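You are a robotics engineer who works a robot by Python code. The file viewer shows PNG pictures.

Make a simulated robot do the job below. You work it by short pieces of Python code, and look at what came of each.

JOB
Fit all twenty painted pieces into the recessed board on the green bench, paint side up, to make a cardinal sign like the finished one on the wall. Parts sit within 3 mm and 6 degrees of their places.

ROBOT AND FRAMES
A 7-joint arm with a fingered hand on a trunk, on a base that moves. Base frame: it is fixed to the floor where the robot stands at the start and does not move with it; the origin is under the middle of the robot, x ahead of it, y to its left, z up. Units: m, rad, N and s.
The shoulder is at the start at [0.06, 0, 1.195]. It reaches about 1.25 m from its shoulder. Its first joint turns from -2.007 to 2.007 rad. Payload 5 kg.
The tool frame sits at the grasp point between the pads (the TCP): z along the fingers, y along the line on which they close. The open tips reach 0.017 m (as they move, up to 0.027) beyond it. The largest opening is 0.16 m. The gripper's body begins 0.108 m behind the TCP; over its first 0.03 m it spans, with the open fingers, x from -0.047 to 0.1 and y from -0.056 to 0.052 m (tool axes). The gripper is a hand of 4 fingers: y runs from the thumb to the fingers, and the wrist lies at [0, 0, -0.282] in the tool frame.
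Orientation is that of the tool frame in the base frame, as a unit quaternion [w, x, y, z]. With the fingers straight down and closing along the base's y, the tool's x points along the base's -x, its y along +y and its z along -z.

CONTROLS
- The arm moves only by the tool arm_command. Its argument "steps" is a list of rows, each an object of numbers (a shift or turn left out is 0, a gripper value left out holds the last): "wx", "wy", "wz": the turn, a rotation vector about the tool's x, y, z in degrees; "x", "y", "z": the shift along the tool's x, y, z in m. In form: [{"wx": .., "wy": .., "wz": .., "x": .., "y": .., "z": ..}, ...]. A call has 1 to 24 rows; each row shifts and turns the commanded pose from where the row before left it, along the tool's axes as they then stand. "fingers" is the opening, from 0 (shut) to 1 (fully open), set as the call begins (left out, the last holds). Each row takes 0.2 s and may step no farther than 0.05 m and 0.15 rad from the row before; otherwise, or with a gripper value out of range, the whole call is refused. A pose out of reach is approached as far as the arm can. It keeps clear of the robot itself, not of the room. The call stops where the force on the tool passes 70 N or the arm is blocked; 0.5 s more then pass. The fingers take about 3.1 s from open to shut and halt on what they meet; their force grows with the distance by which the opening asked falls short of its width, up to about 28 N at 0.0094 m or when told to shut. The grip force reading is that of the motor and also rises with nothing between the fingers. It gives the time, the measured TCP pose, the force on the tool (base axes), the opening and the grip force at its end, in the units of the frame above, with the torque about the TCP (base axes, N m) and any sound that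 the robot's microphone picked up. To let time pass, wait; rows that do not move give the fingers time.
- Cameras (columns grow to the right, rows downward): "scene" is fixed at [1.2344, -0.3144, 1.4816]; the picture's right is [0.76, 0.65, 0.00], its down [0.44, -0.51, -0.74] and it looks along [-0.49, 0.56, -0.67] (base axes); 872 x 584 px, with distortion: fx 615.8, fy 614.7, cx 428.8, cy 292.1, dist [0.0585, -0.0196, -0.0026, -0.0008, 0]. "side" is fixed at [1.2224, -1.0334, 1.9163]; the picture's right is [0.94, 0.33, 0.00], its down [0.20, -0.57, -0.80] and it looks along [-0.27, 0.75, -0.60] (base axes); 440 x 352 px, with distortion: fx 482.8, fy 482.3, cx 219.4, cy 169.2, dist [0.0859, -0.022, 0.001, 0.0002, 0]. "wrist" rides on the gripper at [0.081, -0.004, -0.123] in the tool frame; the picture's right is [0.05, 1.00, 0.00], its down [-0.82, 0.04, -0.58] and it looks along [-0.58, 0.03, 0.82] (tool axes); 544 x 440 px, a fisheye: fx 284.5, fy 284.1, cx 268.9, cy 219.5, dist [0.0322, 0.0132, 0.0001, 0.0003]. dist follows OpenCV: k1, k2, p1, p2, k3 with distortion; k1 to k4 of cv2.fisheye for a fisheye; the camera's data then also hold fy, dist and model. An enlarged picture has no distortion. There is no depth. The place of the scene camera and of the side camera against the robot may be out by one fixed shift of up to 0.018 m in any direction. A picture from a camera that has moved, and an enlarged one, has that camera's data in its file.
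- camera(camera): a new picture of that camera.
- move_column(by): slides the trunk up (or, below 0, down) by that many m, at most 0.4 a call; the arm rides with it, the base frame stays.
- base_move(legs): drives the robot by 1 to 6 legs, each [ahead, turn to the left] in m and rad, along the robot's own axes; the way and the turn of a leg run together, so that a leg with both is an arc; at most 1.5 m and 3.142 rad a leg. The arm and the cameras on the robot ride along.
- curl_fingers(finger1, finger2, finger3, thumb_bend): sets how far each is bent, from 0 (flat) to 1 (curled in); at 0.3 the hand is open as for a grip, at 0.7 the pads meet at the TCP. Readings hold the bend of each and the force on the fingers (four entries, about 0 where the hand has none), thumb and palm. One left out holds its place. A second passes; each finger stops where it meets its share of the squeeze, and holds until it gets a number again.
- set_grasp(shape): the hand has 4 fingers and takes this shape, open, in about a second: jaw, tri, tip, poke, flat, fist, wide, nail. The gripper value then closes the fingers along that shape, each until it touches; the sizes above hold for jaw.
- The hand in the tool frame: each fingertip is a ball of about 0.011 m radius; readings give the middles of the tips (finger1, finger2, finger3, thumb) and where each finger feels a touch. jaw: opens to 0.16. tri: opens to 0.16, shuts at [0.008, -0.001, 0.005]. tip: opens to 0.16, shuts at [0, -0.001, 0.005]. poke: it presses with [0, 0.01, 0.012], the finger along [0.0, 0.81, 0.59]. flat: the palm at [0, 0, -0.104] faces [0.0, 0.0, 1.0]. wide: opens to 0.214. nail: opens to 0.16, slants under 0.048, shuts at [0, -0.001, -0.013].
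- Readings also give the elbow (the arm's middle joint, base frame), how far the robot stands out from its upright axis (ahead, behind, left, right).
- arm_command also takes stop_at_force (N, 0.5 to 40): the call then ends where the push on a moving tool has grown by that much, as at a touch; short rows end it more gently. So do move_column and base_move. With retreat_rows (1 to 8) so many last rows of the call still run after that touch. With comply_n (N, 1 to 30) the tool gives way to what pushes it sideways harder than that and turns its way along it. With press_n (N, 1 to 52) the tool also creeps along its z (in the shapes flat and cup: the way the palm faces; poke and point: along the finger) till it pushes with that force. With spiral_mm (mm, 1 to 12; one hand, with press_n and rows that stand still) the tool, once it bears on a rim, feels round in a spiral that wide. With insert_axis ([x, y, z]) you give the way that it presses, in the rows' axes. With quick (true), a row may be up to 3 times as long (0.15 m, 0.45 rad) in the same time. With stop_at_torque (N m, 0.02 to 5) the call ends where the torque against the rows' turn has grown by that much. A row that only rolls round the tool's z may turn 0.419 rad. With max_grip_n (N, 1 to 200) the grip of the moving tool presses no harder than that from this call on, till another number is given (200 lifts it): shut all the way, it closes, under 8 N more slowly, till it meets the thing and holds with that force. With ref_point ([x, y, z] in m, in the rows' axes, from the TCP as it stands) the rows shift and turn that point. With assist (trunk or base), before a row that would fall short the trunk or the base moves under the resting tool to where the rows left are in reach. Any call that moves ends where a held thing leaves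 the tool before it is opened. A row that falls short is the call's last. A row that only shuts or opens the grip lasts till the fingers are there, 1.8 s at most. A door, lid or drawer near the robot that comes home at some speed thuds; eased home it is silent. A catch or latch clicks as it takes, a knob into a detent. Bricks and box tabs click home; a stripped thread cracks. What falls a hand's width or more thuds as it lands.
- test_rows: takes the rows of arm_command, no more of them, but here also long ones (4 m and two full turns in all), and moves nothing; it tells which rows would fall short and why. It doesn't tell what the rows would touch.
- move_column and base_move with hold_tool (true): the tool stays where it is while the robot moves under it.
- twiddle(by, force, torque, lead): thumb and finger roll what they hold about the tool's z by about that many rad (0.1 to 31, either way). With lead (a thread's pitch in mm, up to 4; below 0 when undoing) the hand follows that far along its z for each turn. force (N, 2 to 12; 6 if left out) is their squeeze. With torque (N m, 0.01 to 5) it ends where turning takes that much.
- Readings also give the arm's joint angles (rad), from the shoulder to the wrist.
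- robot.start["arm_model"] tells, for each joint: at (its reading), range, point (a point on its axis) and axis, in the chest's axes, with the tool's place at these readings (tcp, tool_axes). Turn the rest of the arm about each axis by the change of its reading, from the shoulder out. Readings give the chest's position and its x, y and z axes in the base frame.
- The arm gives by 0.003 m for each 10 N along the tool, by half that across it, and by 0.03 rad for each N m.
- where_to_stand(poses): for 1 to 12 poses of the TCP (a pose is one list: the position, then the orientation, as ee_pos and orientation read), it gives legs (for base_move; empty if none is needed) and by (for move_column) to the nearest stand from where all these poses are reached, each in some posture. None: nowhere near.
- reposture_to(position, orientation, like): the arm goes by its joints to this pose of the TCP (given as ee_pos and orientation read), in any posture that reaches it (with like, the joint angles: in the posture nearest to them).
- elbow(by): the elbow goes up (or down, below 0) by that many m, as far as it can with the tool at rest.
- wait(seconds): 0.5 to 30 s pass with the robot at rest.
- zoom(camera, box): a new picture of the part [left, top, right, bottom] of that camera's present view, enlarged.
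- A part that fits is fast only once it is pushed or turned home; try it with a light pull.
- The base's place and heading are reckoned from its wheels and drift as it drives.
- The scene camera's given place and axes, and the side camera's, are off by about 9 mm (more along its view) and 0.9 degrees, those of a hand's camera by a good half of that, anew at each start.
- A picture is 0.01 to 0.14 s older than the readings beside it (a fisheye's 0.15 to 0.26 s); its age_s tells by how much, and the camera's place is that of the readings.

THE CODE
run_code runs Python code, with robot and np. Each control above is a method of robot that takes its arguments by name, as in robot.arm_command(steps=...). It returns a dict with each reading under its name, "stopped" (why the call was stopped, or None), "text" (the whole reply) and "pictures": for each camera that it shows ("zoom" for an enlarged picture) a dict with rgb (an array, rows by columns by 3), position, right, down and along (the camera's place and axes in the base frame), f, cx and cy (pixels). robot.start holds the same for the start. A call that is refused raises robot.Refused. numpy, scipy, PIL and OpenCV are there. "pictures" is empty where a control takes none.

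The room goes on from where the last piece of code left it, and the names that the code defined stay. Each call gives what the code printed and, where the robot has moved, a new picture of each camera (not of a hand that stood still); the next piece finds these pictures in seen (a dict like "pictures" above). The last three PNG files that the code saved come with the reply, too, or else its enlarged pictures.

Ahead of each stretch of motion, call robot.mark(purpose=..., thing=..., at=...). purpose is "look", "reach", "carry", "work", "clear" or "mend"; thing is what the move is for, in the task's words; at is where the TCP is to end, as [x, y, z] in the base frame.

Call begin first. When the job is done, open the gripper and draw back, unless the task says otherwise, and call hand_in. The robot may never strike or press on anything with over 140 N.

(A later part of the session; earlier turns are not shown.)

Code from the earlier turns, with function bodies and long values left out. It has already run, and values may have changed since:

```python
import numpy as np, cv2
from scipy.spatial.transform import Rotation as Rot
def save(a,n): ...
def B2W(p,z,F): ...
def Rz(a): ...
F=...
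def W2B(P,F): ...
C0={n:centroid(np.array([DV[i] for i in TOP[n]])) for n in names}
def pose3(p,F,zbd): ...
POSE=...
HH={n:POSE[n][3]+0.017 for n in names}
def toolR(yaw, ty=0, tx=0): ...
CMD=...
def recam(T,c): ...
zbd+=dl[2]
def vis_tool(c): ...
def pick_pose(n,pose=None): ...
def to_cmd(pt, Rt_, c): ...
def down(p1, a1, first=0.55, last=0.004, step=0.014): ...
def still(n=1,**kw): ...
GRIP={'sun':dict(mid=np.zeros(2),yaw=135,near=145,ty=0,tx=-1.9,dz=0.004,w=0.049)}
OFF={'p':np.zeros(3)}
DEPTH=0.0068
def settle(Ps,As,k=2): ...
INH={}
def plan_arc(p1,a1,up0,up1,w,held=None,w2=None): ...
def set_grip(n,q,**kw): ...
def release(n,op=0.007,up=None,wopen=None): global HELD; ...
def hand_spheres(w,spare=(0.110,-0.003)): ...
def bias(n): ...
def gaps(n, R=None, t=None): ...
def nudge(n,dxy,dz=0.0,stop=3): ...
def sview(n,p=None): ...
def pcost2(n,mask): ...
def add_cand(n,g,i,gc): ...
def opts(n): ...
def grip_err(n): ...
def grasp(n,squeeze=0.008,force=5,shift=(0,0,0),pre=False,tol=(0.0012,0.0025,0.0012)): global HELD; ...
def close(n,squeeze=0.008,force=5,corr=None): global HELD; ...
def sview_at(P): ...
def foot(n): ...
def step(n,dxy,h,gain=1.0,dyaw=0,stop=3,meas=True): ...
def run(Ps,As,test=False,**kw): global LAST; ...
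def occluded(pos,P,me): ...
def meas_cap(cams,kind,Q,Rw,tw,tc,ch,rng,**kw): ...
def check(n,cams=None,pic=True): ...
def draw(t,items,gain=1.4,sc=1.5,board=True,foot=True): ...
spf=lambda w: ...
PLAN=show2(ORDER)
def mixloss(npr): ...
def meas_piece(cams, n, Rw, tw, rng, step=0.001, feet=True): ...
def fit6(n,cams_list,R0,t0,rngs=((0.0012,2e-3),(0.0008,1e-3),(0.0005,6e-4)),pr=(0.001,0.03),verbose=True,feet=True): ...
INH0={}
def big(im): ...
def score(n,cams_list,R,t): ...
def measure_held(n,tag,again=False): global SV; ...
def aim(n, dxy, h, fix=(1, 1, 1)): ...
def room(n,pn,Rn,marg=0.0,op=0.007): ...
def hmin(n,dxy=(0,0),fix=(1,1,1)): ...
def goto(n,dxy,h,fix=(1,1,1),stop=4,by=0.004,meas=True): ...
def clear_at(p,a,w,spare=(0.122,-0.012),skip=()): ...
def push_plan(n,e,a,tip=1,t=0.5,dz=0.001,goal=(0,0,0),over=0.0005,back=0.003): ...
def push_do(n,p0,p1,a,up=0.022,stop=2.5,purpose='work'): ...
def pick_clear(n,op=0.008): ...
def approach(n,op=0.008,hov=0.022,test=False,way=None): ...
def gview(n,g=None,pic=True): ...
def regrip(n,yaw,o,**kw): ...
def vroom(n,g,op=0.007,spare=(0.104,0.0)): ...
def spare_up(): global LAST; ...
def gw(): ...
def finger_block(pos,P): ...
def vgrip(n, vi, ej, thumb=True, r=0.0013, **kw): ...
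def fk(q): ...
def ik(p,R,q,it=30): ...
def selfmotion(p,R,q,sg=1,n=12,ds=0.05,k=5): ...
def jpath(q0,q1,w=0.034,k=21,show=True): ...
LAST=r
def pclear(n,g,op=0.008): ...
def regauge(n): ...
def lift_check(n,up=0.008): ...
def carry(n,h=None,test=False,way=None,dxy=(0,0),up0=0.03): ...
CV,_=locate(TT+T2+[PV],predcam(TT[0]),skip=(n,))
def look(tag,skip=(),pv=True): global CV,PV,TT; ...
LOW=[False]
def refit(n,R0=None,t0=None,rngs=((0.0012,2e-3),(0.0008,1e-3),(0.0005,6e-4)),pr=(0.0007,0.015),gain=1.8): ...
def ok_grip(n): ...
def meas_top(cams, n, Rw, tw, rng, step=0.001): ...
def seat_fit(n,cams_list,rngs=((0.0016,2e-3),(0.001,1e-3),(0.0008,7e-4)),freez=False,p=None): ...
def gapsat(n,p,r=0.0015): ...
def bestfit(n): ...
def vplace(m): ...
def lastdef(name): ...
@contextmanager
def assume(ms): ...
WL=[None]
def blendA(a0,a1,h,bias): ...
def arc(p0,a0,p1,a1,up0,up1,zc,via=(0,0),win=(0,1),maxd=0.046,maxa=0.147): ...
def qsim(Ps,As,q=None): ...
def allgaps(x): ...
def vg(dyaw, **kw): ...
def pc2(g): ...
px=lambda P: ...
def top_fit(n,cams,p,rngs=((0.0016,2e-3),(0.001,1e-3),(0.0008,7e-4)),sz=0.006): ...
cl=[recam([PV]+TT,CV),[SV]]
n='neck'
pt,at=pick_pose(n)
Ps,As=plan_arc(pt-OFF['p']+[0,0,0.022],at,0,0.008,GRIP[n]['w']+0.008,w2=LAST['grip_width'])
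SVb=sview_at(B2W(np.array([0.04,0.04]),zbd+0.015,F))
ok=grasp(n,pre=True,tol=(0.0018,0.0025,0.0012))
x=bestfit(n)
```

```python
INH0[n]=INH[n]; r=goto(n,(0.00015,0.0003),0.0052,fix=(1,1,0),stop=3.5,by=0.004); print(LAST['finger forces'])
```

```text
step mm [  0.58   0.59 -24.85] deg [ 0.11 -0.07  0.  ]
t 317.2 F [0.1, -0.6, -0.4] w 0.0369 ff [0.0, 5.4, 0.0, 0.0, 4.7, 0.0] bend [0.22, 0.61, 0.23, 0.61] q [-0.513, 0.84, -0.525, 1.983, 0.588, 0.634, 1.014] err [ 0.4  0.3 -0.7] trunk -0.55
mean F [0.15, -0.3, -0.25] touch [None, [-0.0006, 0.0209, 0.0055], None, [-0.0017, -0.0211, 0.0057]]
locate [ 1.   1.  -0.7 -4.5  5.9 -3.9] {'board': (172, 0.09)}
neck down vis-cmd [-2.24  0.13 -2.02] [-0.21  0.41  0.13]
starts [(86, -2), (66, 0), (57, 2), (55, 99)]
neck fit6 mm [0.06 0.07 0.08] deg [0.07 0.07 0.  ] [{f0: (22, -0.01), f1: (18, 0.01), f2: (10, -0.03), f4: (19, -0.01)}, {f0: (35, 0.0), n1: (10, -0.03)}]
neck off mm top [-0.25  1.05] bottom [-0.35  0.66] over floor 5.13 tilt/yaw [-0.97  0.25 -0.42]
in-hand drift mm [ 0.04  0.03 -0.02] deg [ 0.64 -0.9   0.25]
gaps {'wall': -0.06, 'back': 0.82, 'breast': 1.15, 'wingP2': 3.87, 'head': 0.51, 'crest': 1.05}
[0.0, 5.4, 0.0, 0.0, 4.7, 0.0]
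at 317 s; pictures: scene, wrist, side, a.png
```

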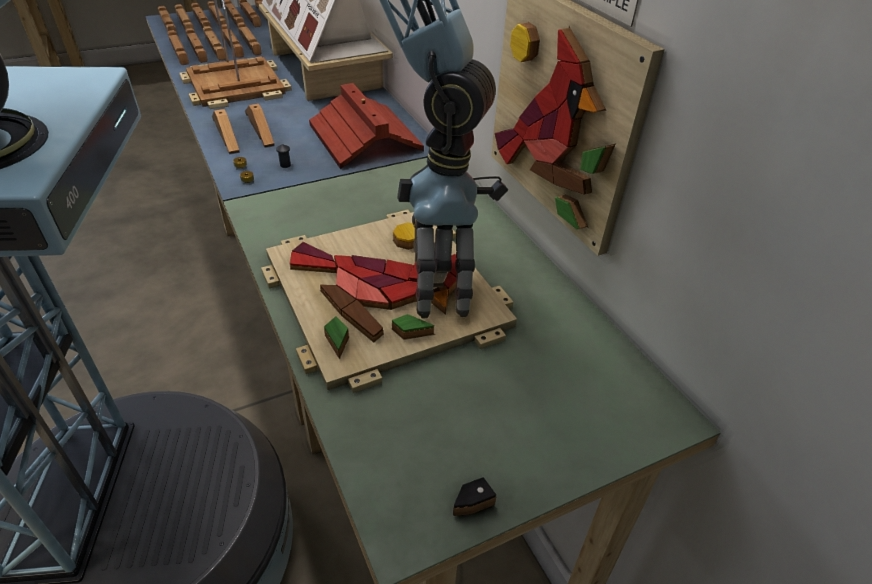

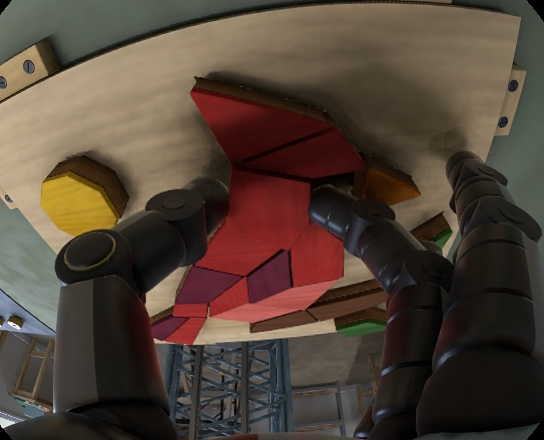

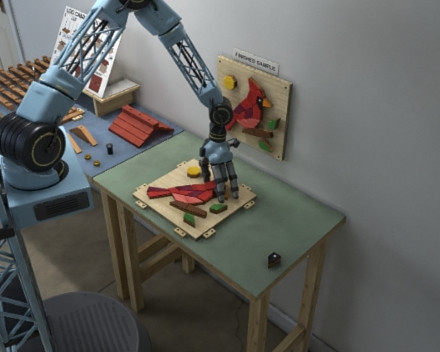

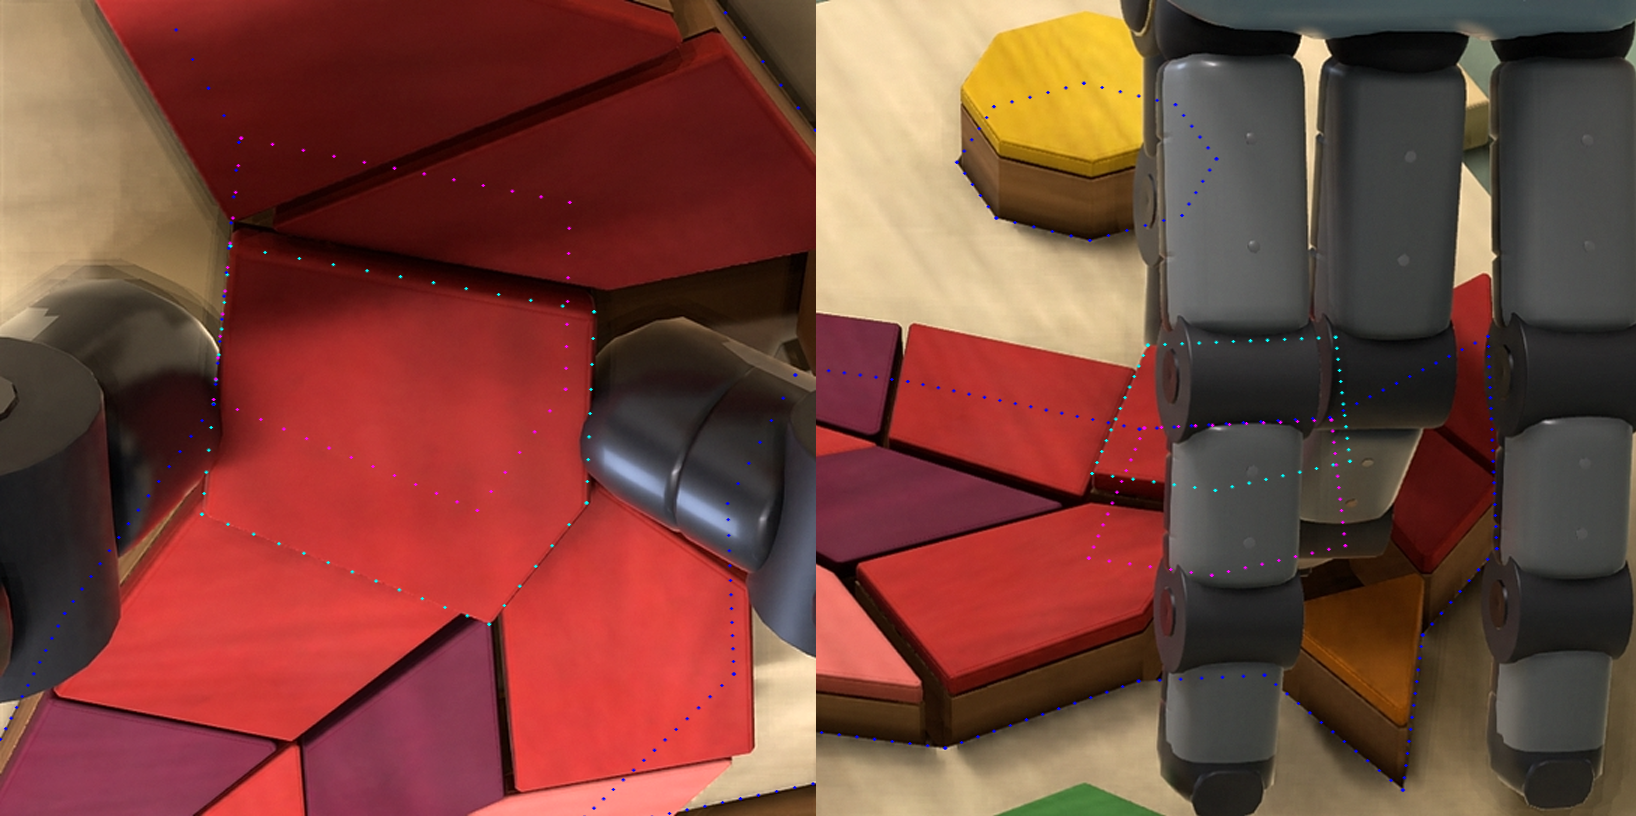

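```python
release(n,op=0.006); SV=sview_at(pose3(POSE[n],F,zbd)[1]); cl=[recam([PV]+TT,CV),[SV]]; QQ={}
for m in ('neck','crest','head','back','breast','beak'): QQ[m]=seat_fit(m,cl,freez=(m==n))
```

```text
t 319.4 F [0.9, -0.1, -0.2] w 0.0469 ff [0.0, 0.0, 0.0, 0.0, 0.0, 0.0] bend [0.02, 0.58, 0.01, 0.58] q [-0.531, 0.805, -0.548, 1.988, 0.564, 0.665, 1.03] err [-1.5  1.  -0.7] trunk -0.55
locate [ 1.3 -0.3  0.  -2.3  5.  -4. ] {'board': (234, 0.09)}
neck up vis-cmd [-1.79 -0.21 -1.56] [-0.21  0.27  0.16]
neck fit6 mm [0.18 0.95 0.6 ] deg [ 0.35 -0.62  0.04] [{f0: (35, -0.0), f1: (18, 0.0), f2: (22, 0.01), f4: (31, 0.0)}, {f0: (34, 0.0), f4: (3, -0.05)}]
neck off mm top [-0.22  0.94] bottom [-0.05  1.18] over floor 0.6 tilt/yaw [ 0.57 -0.43  0.04]
neck seated at [-0.09  1.34] -0.08
neck at [-0.01  0.56] -0.3 z 0.13 [{0: (34, 0.0), 1: (18, -0.04), 2: (21, 0.03), 4: (31, 0.34)}, {0: (34, 0.0), 4: (4, 0.16)}]
crest at [-0.38 -0.05] 0.3 z 0.01 [{0: (41, 0.03), 2: (33, 0.03)}, {1: (55, 0.32)}]
head at [ 1.49 -0.53] 0.52 z 0.0 [{0: (21, -0.01), 1: (21, 0.05), 3: (30, 0.04)}, {2: (18, 0.33)}]
back at [-0.3  0.1] -0.23 z 0.01 [{0: (30, 0.02), 1: (35, 0.03)}, {0: (30, -0.03), 3: (41, 0.13)}]
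breast at [0.35 0.28] 0.0 z 0.01 [{0: (41, -0.02), 1: (31, 0.02), 2: (19, 0.39)}, {0: (41, 0.17), 4: (17, 0.24)}]
beak at [0.56 0.19] 0.17 z 0.0 [{0: (30, 0.02)}, {1: (33, 0.02), 2: (11, 0.05)}]
at 319 s; pictures: scene, wrist, side, a.png
```

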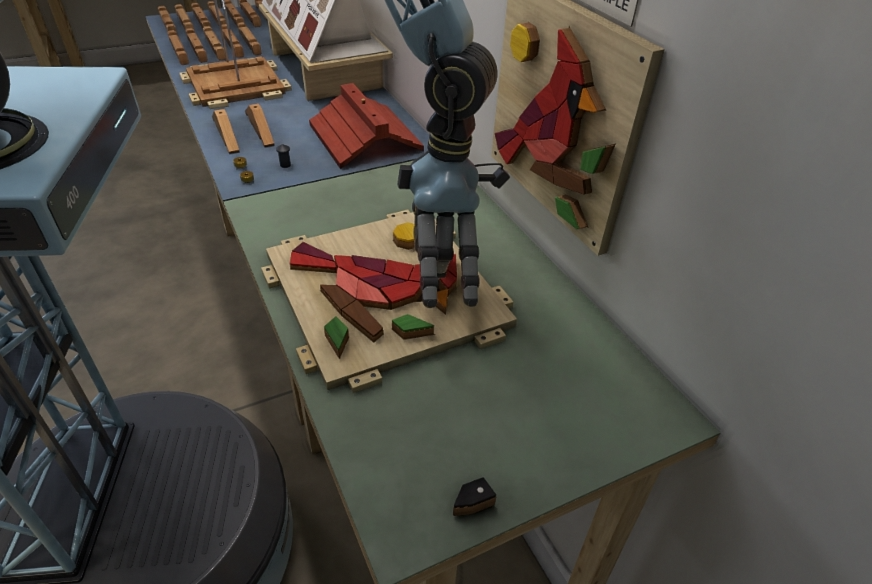

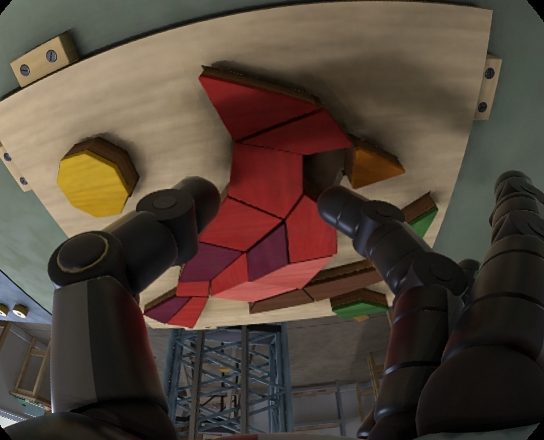

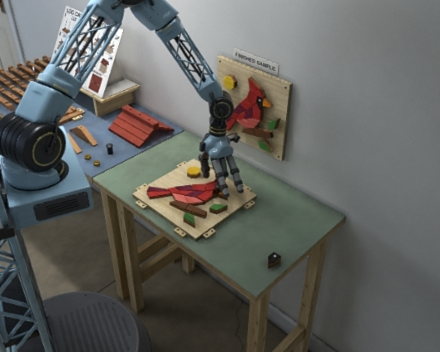

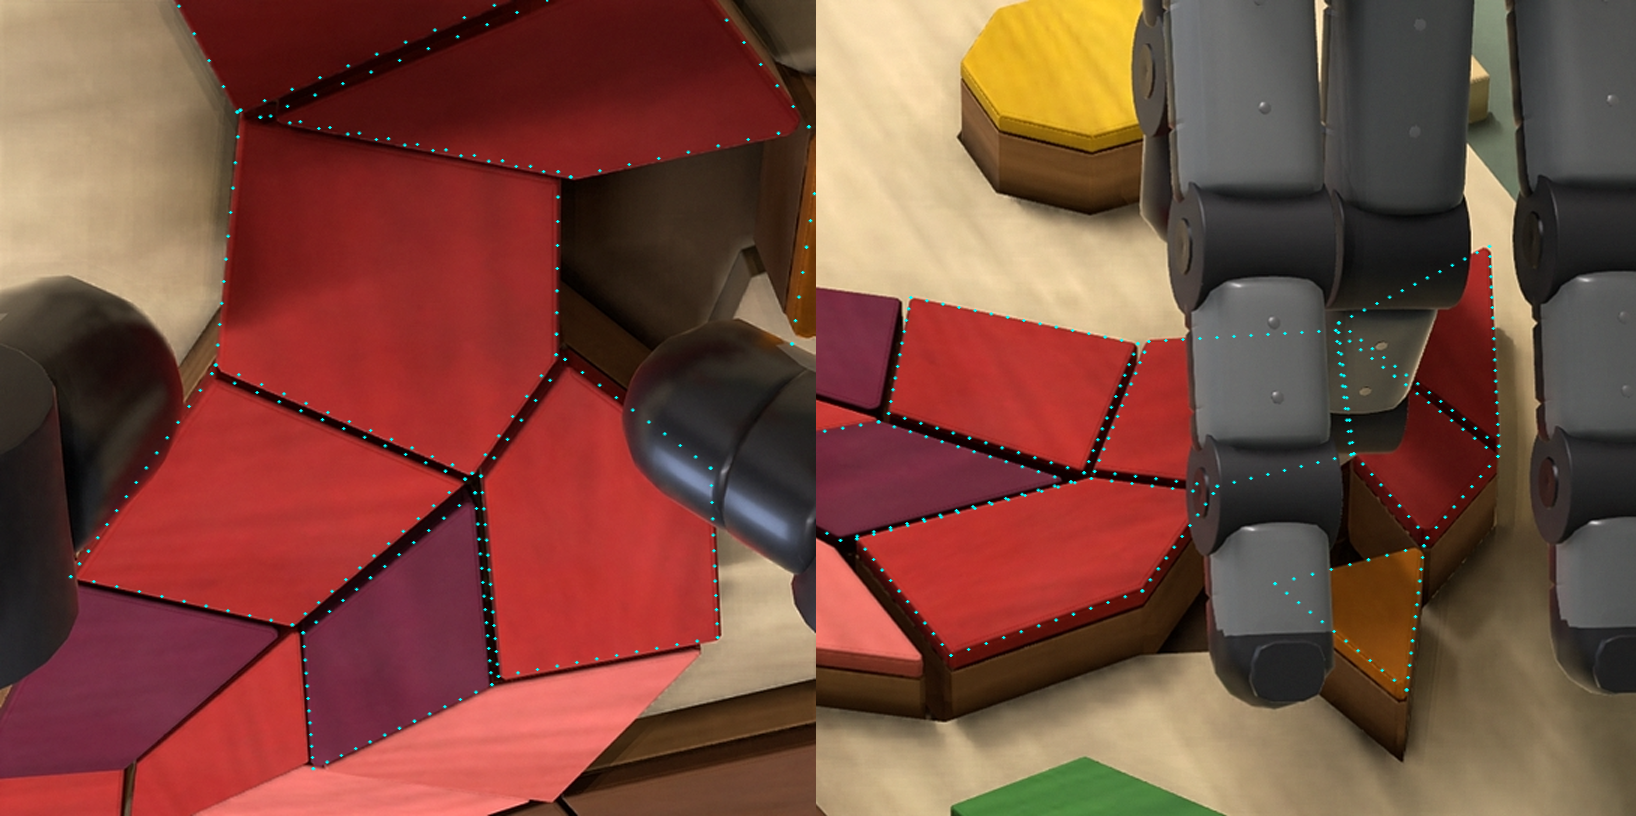

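```python
def seat_z(m,cl,dz=0.00045,p=None):
    HH[m]+=dz
    try: q=seat_fit(m,cl,p=p)
    finally: HH[m]-=dz
    q[3]=HH[m]-DEPTH; return q
VIEWS={'neck':recam([PV]+TT,CV)}
for m in ('neck','crest','head','back','breast','beak'): QQ[m]=seat_z(m,[VIEWS['neck'],[SV if m=='neck' else SVb]],p=QQ[m])
for m in QQ: POSE[m]=QQ[m]
n='mask'; set_grip(n,PLAN[n]); g=GRIP[n]; print({k:g[k] for k in ('yaw','ty','tx','dz','near','yplace','w','mid')}); x=bestfit(n); pclear(n,g); vroom(n,g,spare=(0.1006,0.002)); gview(n)
```

```text
neck at [-0.02  0.81] -0.45 z -0.0 [{0: (34, -0.03), 1: (18, -0.02), 2: (21, 0.01), 4: (31, 0.23)}, {0: (34, 0.04), 4: (4, 0.02)}]
crest at [-0.29  0.18] 0.34 z 0.01 [{0: (41, 0.03), 2: (33, 0.03)}, {1: (55, 0.11), 2: (5, -0.05)}]
head at [ 1.32 -0.23] 0.43 z 0.01 [{0: (21, 0.02), 1: (21, 0.07), 3: (30, 0.03)}, {2: (26, 0.21)}]
back at [-0.13  0.53] -0.02 z -0.01 [{0: (30, -0.02), 1: (35, -0.03)}, {0: (30, 0.02), 3: (41, -0.04)}]
breast at [0.37 0.84] -0.13 z 0.0 [{0: (41, -0.01), 1: (31, 0.0), 2: (18, 0.32)}, {0: (41, 0.01), 4: (18, 0.02)}]
beak at [0.31 0.49] 0.15 z -0.0 [{0: (30, -0.01)}, {1: (33, -0.01), 2: (11, -0.18)}]
{'yaw': np.float64(356.0), 'ty': 0, 'tx': np.float64(-2.698237326701543), 'dz': np.float64(0.0016), 'near': np.float64(-2.628308420482469), 'yplace': np.float64(-4.000000000000014), 'w': np.float64(0.027462852478027336), 'mid': array([-0.00086472,  0.00106291])}
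mask best at [0.3  0.21] 0.0 {'wall': 0.37, 'beak': 0.84, 'breast': 0.36, 'head': 0.36, 'neck': 1.13}
pick -3 wall 199.6 {} place {'neck': (16.9, [-6, -34, 17]), 'beak': (16.5, [6, 24, 18])}
do -3.0 {'fa': 0.5, 'm1': 6.6, 'm2': 6.5, 'com': 2.0, 'w': 27.5, 'j1': 2.0, 'j2': 4.0}
do -1.5 {'fa': 0.5, 'm1': 8.1, 'm2': 8.0, 'com': 0.5, 'w': 27.5, 'j1': 2.0, 'j2': 4.0}
do 0 {'fa': 0.4, 'm1': 9.6, 'm2': 9.5, 'com': 1.0, 'w': 27.5, 'j1': 2.0, 'j2': 4.0}
do 1.5 {'fa': 0.5, 'm1': 11.1, 'm2': 11.0, 'com': 2.5, 'w': 27.5, 'j1': 2.0, 'j2': 4.0}
do 3.0 {'fa': 0.3, 'm1': 12.6, 'm2': 12.5, 'com': 4.0, 'w': 27.4, 'j1': 2.0, 'j2': 4.0}
tool x (shift +x) points along [0.07 1.  ]  do+ along [0.07 1.  ]
at 319 s; pictures: g.png
```

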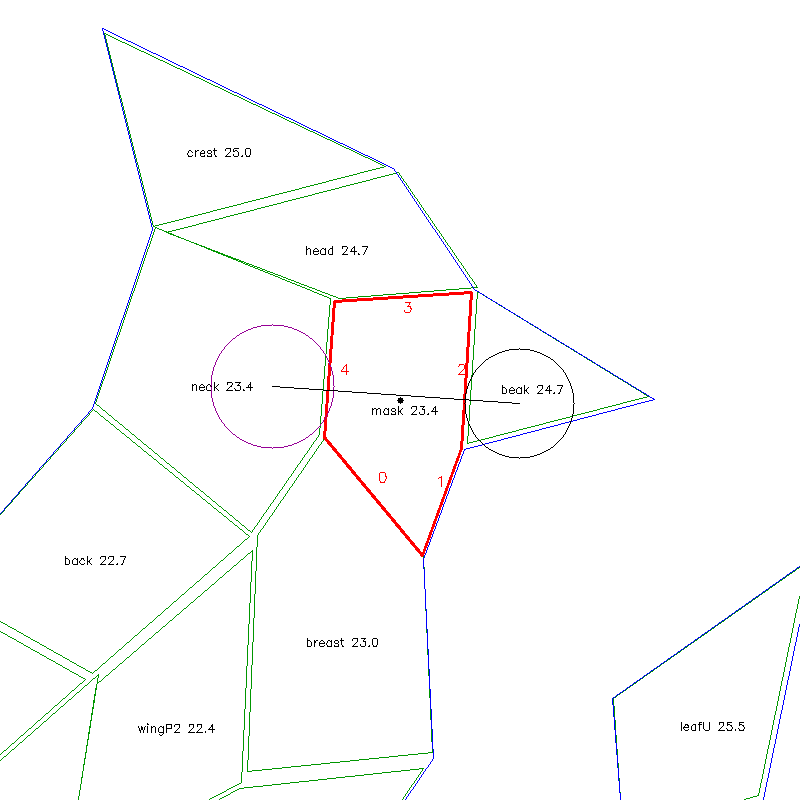

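```python
POSE['head'][:3]=[C0['head'][0]+0.0006,C0['head'][1],np.radians(0.2)]
GRIP[n]=regrip(n,356.0,0.0,ty=0,dz=0.0022); pclear(n,GRIP[n]); vroom(n,GRIP[n],spare=(0.1006,0.002))
OFF['p']=np.array([-0.0018,-0.0008,-0.0016]); WL[0]=None; SL[:]=[0,0]; LOW[0]=False
if approach(n,test=True): approach(n); pclear(n,GRIP[n])
```

```text
yaw 356.0 o 0.0 {'fa': 0.4, 'm1': 8.6, 'm2': 8.5, 'com': 0.0, 'w': 27.5} pick -3 wall 200.6 {'static': 5.9} place {'board': (-0.8, [-6, 24, 18]), 'neck': (17.5, [-6, -34, 17]), 'beak': (17.1, [6, 24, 18])}
path rows 13 clear low 13.1 wall 69.4 ((0, 0), 0)
13 every row is in reach

path rows 13 clear low 13.1 wall 69.4 ((0, 0), 0)
t 322.5 F [-0.2, -0.2, 1.0] w 0.0348 ff [0.0, 0.0, 0.0, 0.0, 0.0, 0.0] bend [0.02, 0.61, 0.01, 0.61] q [0.225, 0.862, -0.41, 1.798, 0.534, 0.555, 0.304] err [-0.6 -1.1 -1.6] trunk -0.55
locate [ 0.  -0.6  0.2 -1.3  0.7 -0.1] {'board': (11, 0.07)}
mask hover vis-cmd [-1.86 -1.59 -1.25] [-0.    0.09  0.  ]
mask moved mm [1.03 0.07 0.01] deg 0.28 edges [[17, 11, 3, 15, 15]] res 0.4
pick -2 wall 200.6 {'static': 5.9} place
at 323 s; pictures: scene, wrist, side, a.png
```

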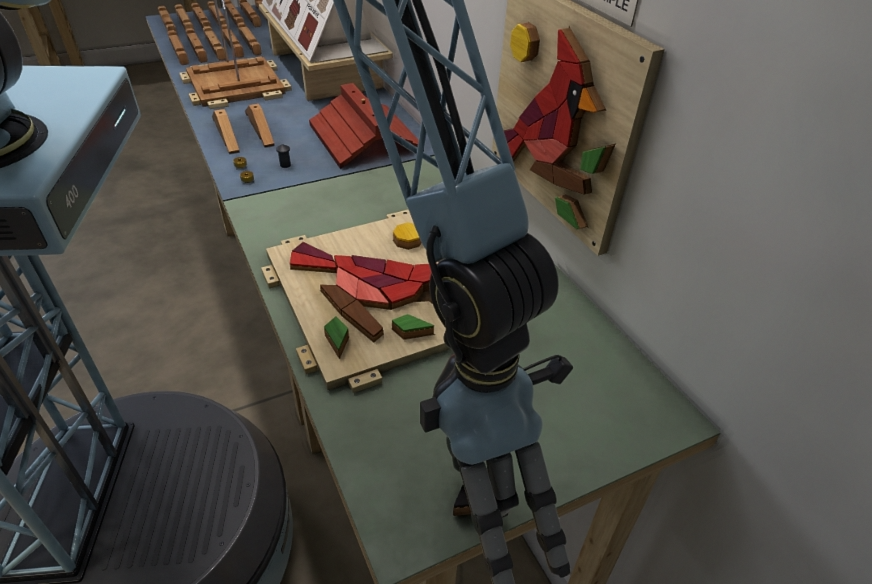

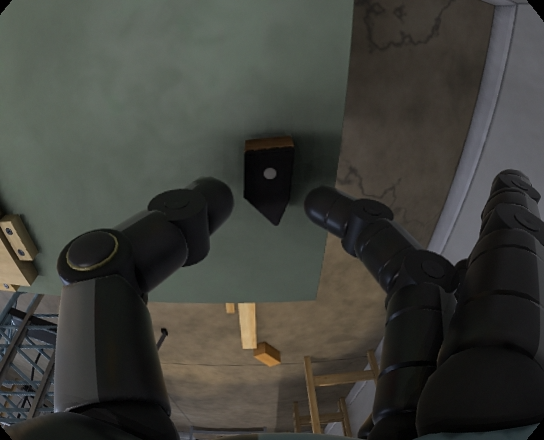

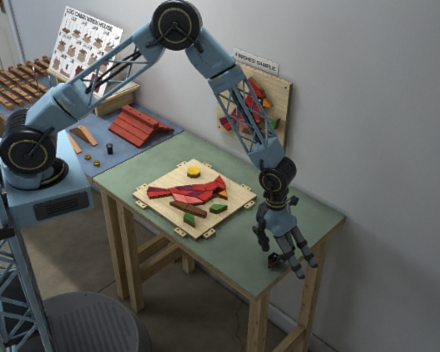

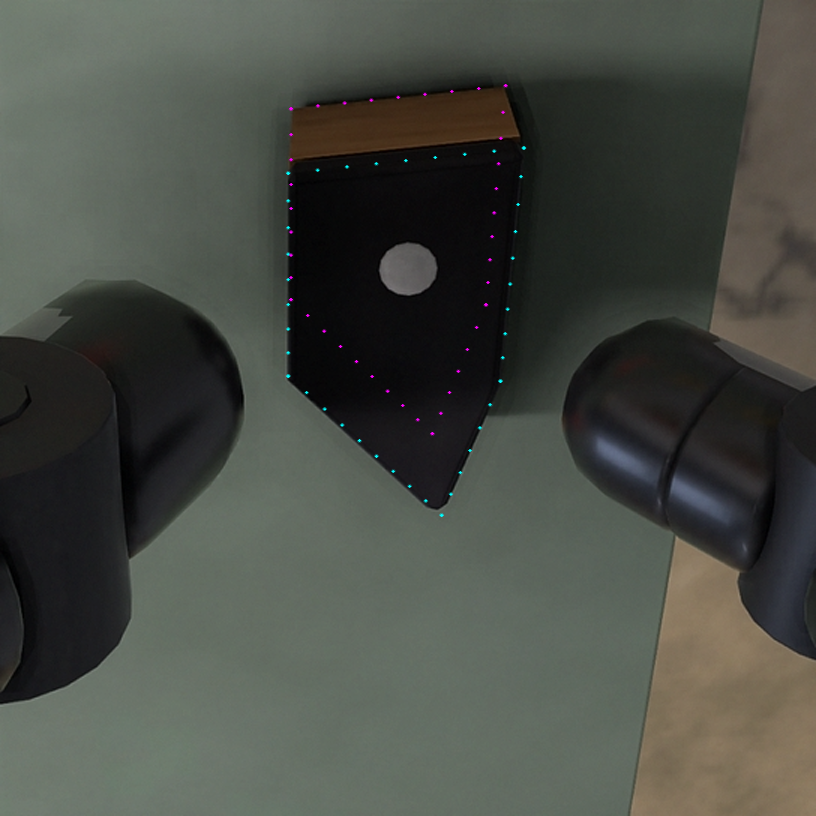

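```python
cams=[recam([PV]+TT,CV)]
Rp,tp=fit6(n,cams,*pose3(POSE[n],F,zbd),rngs=((0.0015,2e-3),(0.001,1e-3),(0.0006,5e-4)),pr=(0.003,0.003,0.004,0.004,0.004,0.1)); print('z vs nominal',(tp[2]-zbd-HH[n]+0.017)*1000)
pose=np.r_[W2B(tp,F),Rot.from_matrix(Rz(-F[2])@Rp).as_rotvec()[2],tp[2]-zbd]; print(top_fit(n,cams[0],pose)-pose)
save(draw(recam([PV],CV)[0],[(n,Rp,tp)],sc=1.5,gain=2),'a.png')
```

```text
mask fit6 mm [-0.17  0.4   0.99] deg [-0.3   0.05  0.12] [{f0: (25, 0.02), f1: (17, 0.1), f2: (26, -0.04), f4: (22, -0.35), n3: (22, 0.07), b3: (22, -0.04)}]
z vs nominal 0.9919174959984005
edges [24 17 25  0 21] z 0.85
[ 0.00014305 -0.00051954 -0.00052329 -0.00014111]
at 323 s; pictures: a.png
```

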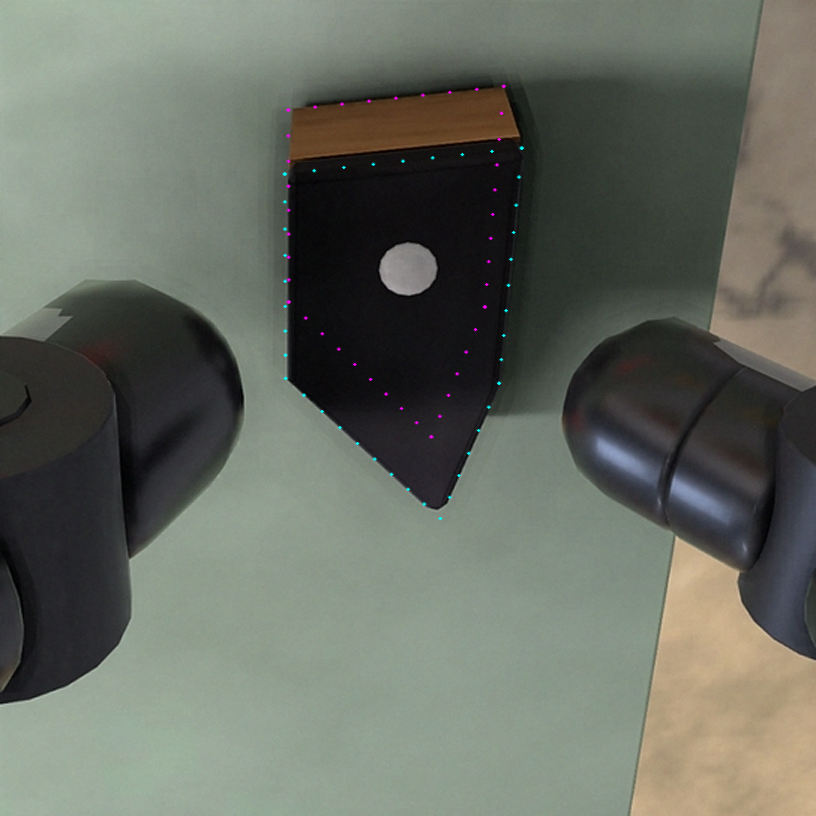

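```python
POSE[n]=pose-[0,0.0002,0,0.0003]; g=GRIP[n]; pt,at=pick_pose(n); p1,a1=to_cmd(pt,toolR(*at),CV); print('step mm',((p1-CMD['p'])*1000).round(1))
Ps,As=down(p1,a1,first=0.35,last=0.003,step=0.007); r=run(*settle(Ps,As),stop_at_force=5)
def relfit(tag):
    look(n+' '+tag,skip=(n,)); cams=[recam([PV]+TT,CV)]; pv,Rv=vis_tool(CV)
    Rp,tp=fit6(n,cams,*pose3(POSE[n],F,zbd),rngs=((0.0025,3e-3),(0.0015,2e-3),(0.001,1e-3),(0.0006,5e-4)),pr=(0.003,0.003,0.003,0.004,0.004,0.1))
    POSE[n]=np.r_[W2B(tp,F),Rot.from_matrix(Rz(-F[2])@Rp).as_rotvec()[2],tp[2]-zbd]; tips=np.array(LAST['fingertips']); print('balls',(((pv+tips[[1,3]]@Rv.T-tp)@Rp)*1000).round(1).tolist())
    save(draw(recam([PV],CV)[0],[(n,Rp,tp)],sc=1.5,gain=2),'a.png'); INH[n]=(Rv.T@Rp,Rv.T@(tp-pv)); return grip_err(n)
e=relfit('around')
if not r['stopped'] and (np.abs(e)<(0.0015,0.0025,0.0011)).all():
    r=still(2,fingers=(g['w']-0.008)/0.16,max_grip_n=5); relfit('grip'); HELD=[n]; INH0[n]=INH[n]; print(ok_grip(n))
```

```text
step mm [  0.8   0.6 -21.7]
t 324.0 F [0.3, 0.5, 0.1] w 0.0348 ff [0.0, 0.0, 0.0, 0.0, 0.1, 0.0] bend [0.02, 0.61, 0.01, 0.61] q [0.241, 0.895, -0.387, 1.789, 0.545, 0.527, 0.29] err [ 0.3 -1.1  0. ] trunk -0.55
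locate [0. 0. 0. 0. 0. 0.] {}
mask around vis-cmd [-1.86 -1.59 -1.25] [ 0.  0. -0.]
mask fit6 mm [ 0.97 -0.32 -0.23] deg [-0.21  0.17 -0.55] [{f0: (25, 0.04), f1: (17, 0.01), f2: (25, -0.16), f4: (22, -0.1), n3: (22, 0.02), b3: (22, -0.01)}]
balls [[26.9, -1.5, -1.5], [-31.9, 2.3, -2.9]]
grip error mm (x side, y along pinch, z down) [-0.15 -1.01 -0.23] deg [ 0.56 -0.09 -0.  ]
t 325.3 F [0.0, 0.9, -1.0] w 0.0241 ff [0.0, 4.3, 0.0, 0.0, 4.4, 0.1] bend [0.12, 0.65, 0.13, 0.64] q [0.241, 0.895, -0.387, 1.789, 0.545, 0.527, 0.29] err [ 0.3 -1.3  0. ] trunk -0.55
locate [0. 0. 0. 0. 0. 0.] {}
mask grip vis-cmd [-1.86 -1.59 -1.25] [ 0.  0. -0.]
mask fit6 mm [-0.4   0.53  0.94] deg [-0.23  0.08 -0.14] [{f0: (25, 0.0), f1: (17, 0.01), f2: (8, -0.47), f4: (7, -0.02), n3: (22, 0.04), b3: (22, -0.02)}]
balls [[21.1, -1.6, -3.0], [-25.0, 0.7, -3.1]]
grip error mm (x side, y along pinch, z down) [-0.45 -0.42  0.71] deg [ 0.69 -0.09 -0.  ]
True
at 325 s; pictures: scene, wrist, side, a.png
```

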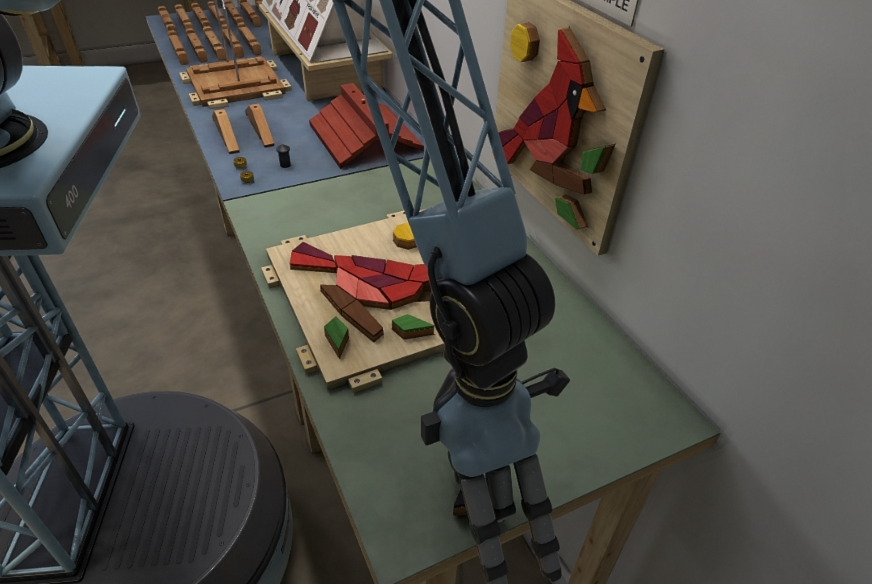

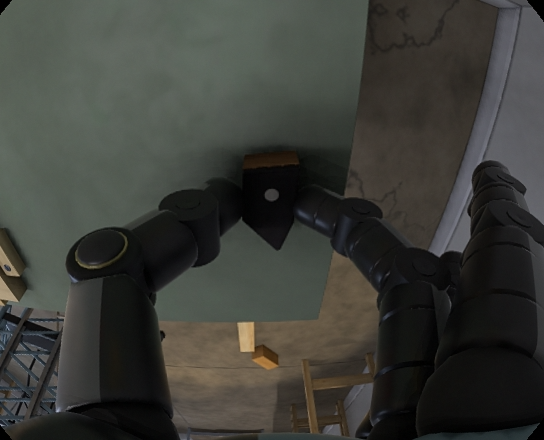

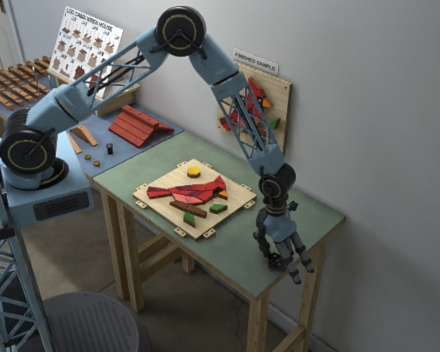

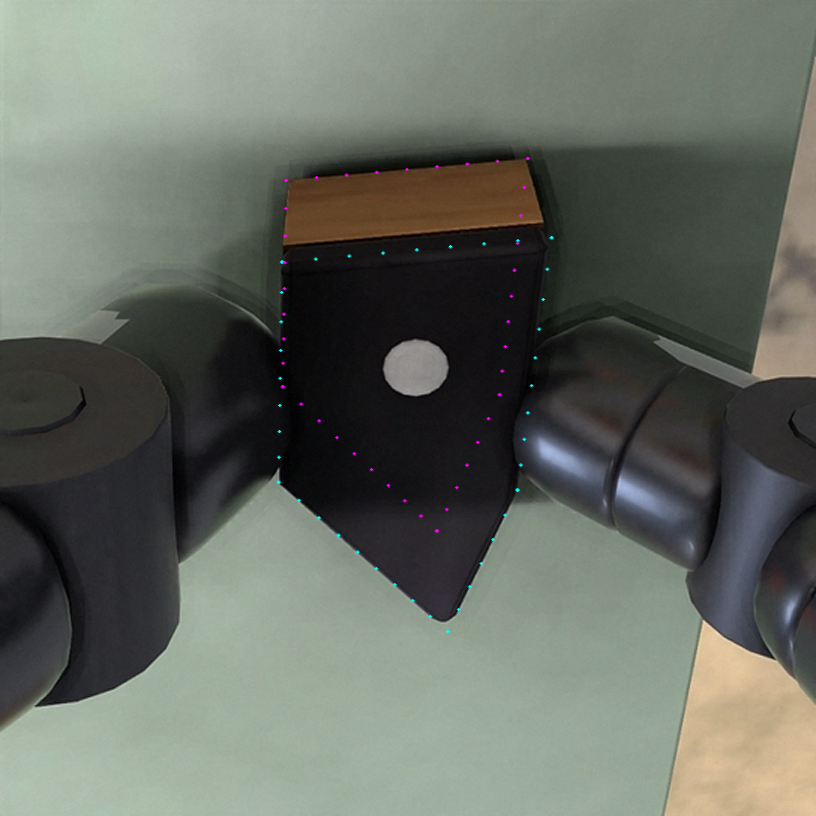

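```python
OFF['p']=np.array([-0.002,-0.0004,-0.0018]); d=(0.00015,0.0003)
if carry(n,h=0.0305,test=True,dxy=d): carry(n,h=0.0305,dxy=d); print(LAST['finger forces']); hmin(n,d)
```

```text
path rows 15 clear low 17.6 wall 96.7 ((0, 0), 0)
15 every row is in reach

path rows 15 clear low 17.6 wall 96.7 ((0, 0), 0)
t 328.9 F [-0.3, 0.0, 0.0] w 0.0241 ff [0.1, 4.3, 0.0, 0.0, 4.2, 0.0] bend [0.15, 0.65, 0.23, 0.64] q [-0.382, 0.717, -0.429, 2.101, 0.604, 0.424, 0.764] err [ 0.2 -0.1 -1.1] trunk -0.55
locate [-0.   0.1 -0.8 -3.   4.1  0.6] {'board': (186, 0.09)}
mask over vis-cmd [-2.45 -0.64 -2.32] [0.05 0.26 0.13]
starts [(92, 4), (92, 0), (90, -4), (28, 99)]
mask fit6 mm [-0.03 -0.17 -0.36] deg [-0.02  0.08  0.05] [{f0: (25, 0.1), f1: (17, 0.04), f2: (11, -0.04), f4: (8, -0.17), n3: (22, 0.01), b3: (22, 0.03)}, {f0: (21, -0.06), n1: (12, 0.05), b1: (4, 0.23)}]
mask off mm top [-0.09 -0.2 ] bottom [ 0.1  -0.37] over floor 29.34 tilt/yaw [-0.43 -0.47  0.4 ]
in-hand drift mm [-0.08  0.05  0.64] deg [-0.62 -0.12 -0.37]
gaps {'wall': 0.19, 'beak': 1.05, 'breast': -0.19, 'head': 1.19, 'neck': 0.84}
[0.1, 4.3, 0.0, 0.0, 4.2, 0.0]
hand touches at foot height {'board': (-0.4, [-6, 23, 18]), 'neck': (17.2, [-6, -32, 17]), 'beak': (17.4, [6, 23, 18])}
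at 329 s; pictures: scene, wrist, side, a.png
```

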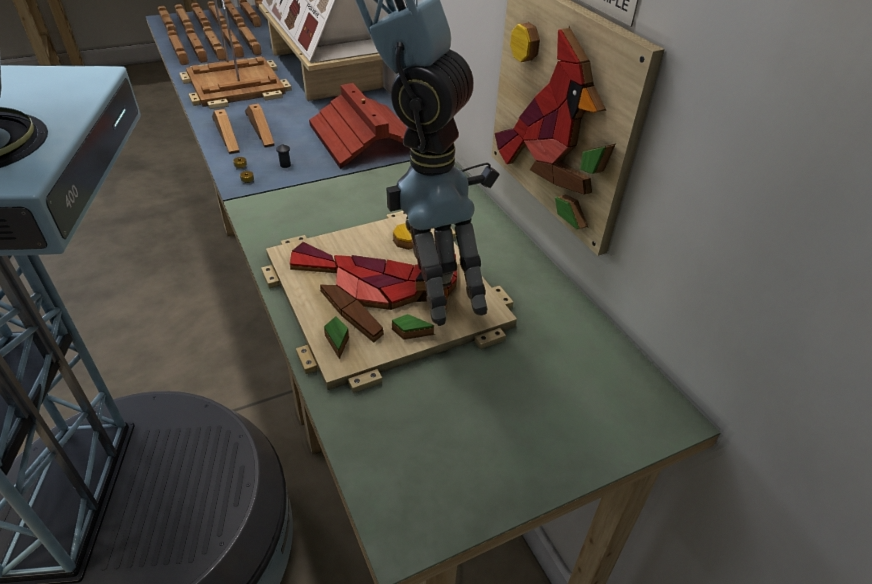

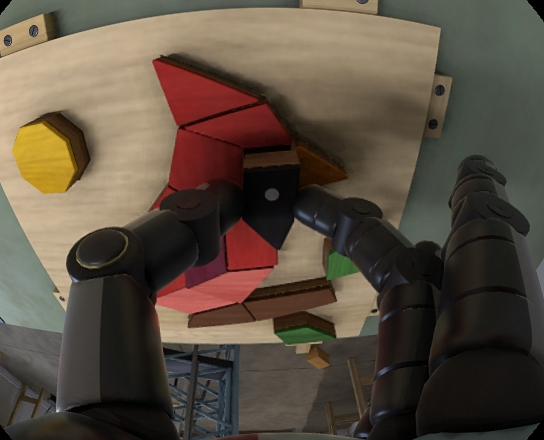

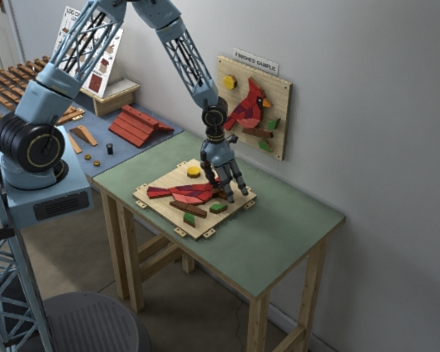

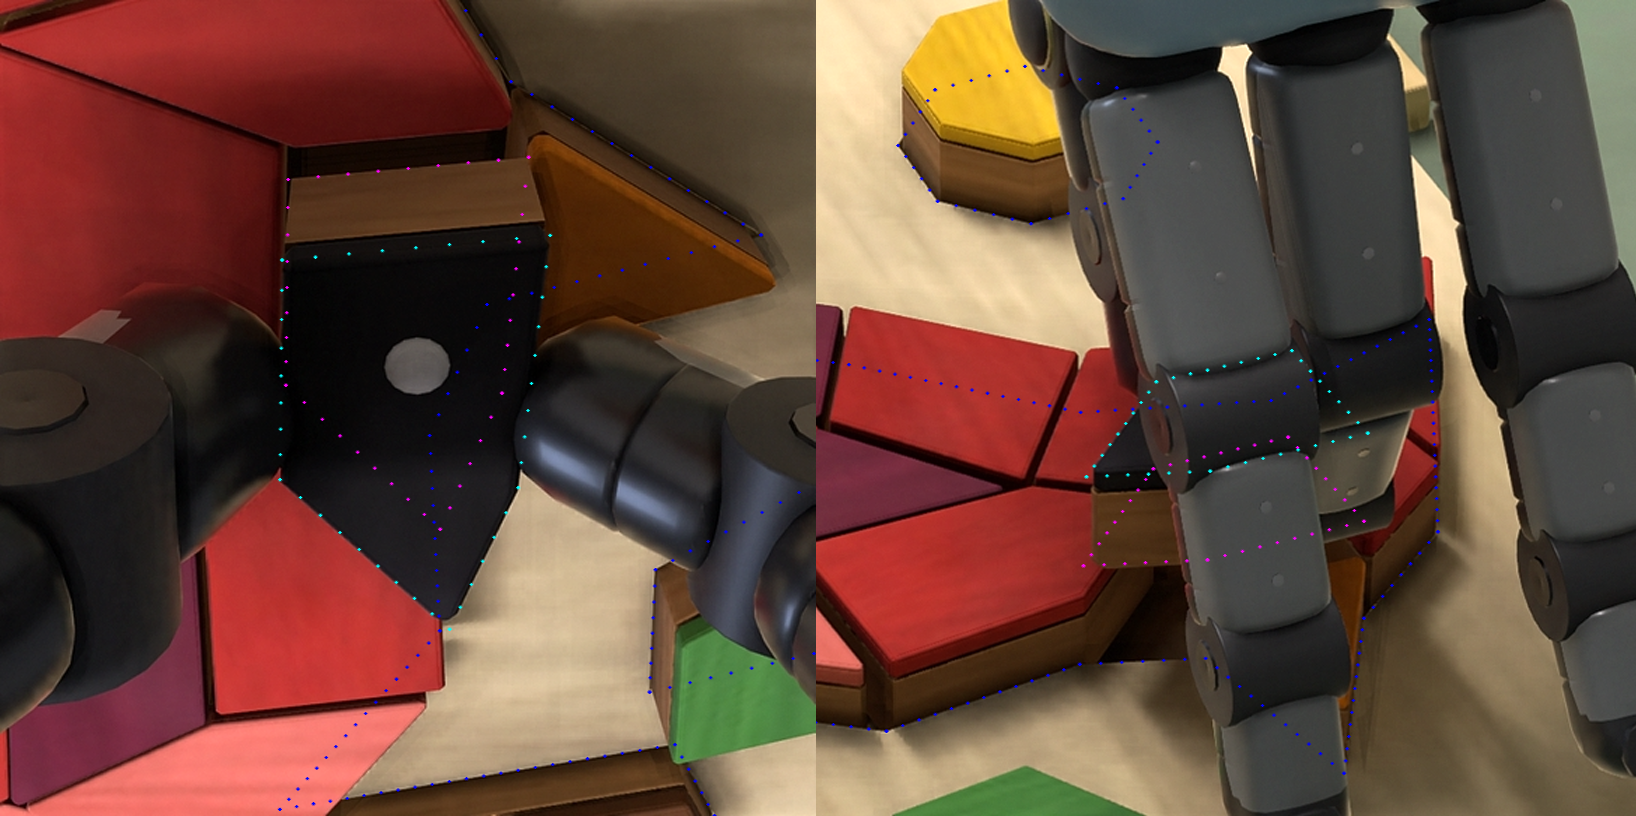

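```python
INH0[n]=INH[n]; r=goto(n,(0.00025,0.00015),0.0190,fix=(1,1,0.5),stop=3,by=0.003); print(LAST['finger forces'])
```

```text
step mm [  0.37   0.21 -10.34] deg [-0.41 -0.4   0.25]
t 330.3 F [0.0, 0.5, -0.1] w 0.0235 ff [0.1, 4.1, 0.0, 0.0, 4.0, 0.1] bend [0.15, 0.64, 0.23, 0.64] q [-0.367, 0.731, -0.41, 2.103, 0.621, 0.394, 0.756] err [-1.  -0.9  0.1] trunk -0.55
mean F [0.05, 0.31, 0.37] touch [None, [-0.0003, 0.0139, 0.006], None, [-0.0002, -0.013, 0.0049]]
locate [ 0.3  0.8 -0.  -5.  -3.  -0.8] {'board': (167, 0.07)}
mask down vis-cmd [-1.9  -0.42 -2.09] [-0.04  0.17 -0.29]
starts [(84, 2), (83, -2), (79, 0), (12, 99)]
mask fit6 mm [-0.05 -0.39 -0.71] deg [-0.44  0.63 -0.11] [{f0: (25, 0.04), f1: (17, -0.0), f2: (10, 0.04), n3: (22, 0.03)}, {f0: (18, 0.01), n1: (11, 0.01), b1: (14, 0.1)}]
mask off mm top [1.43 0.4 ] bottom [0.93 0.35] over floor 18.89 tilt/yaw [-0.12  1.23  0.1 ]
in-hand drift mm [-0.13  0.84  0.39] deg [ 1.88 -0.28 -0.17]
gaps {'wall': -0.25, 'beak': 0.22, 'breast': 0.96, 'head': 0.58, 'neck': 1.75}
[0.1, 4.1, 0.0, 0.0, 4.0, 0.1]
at 330 s; pictures: scene, wrist, side, a.png
```

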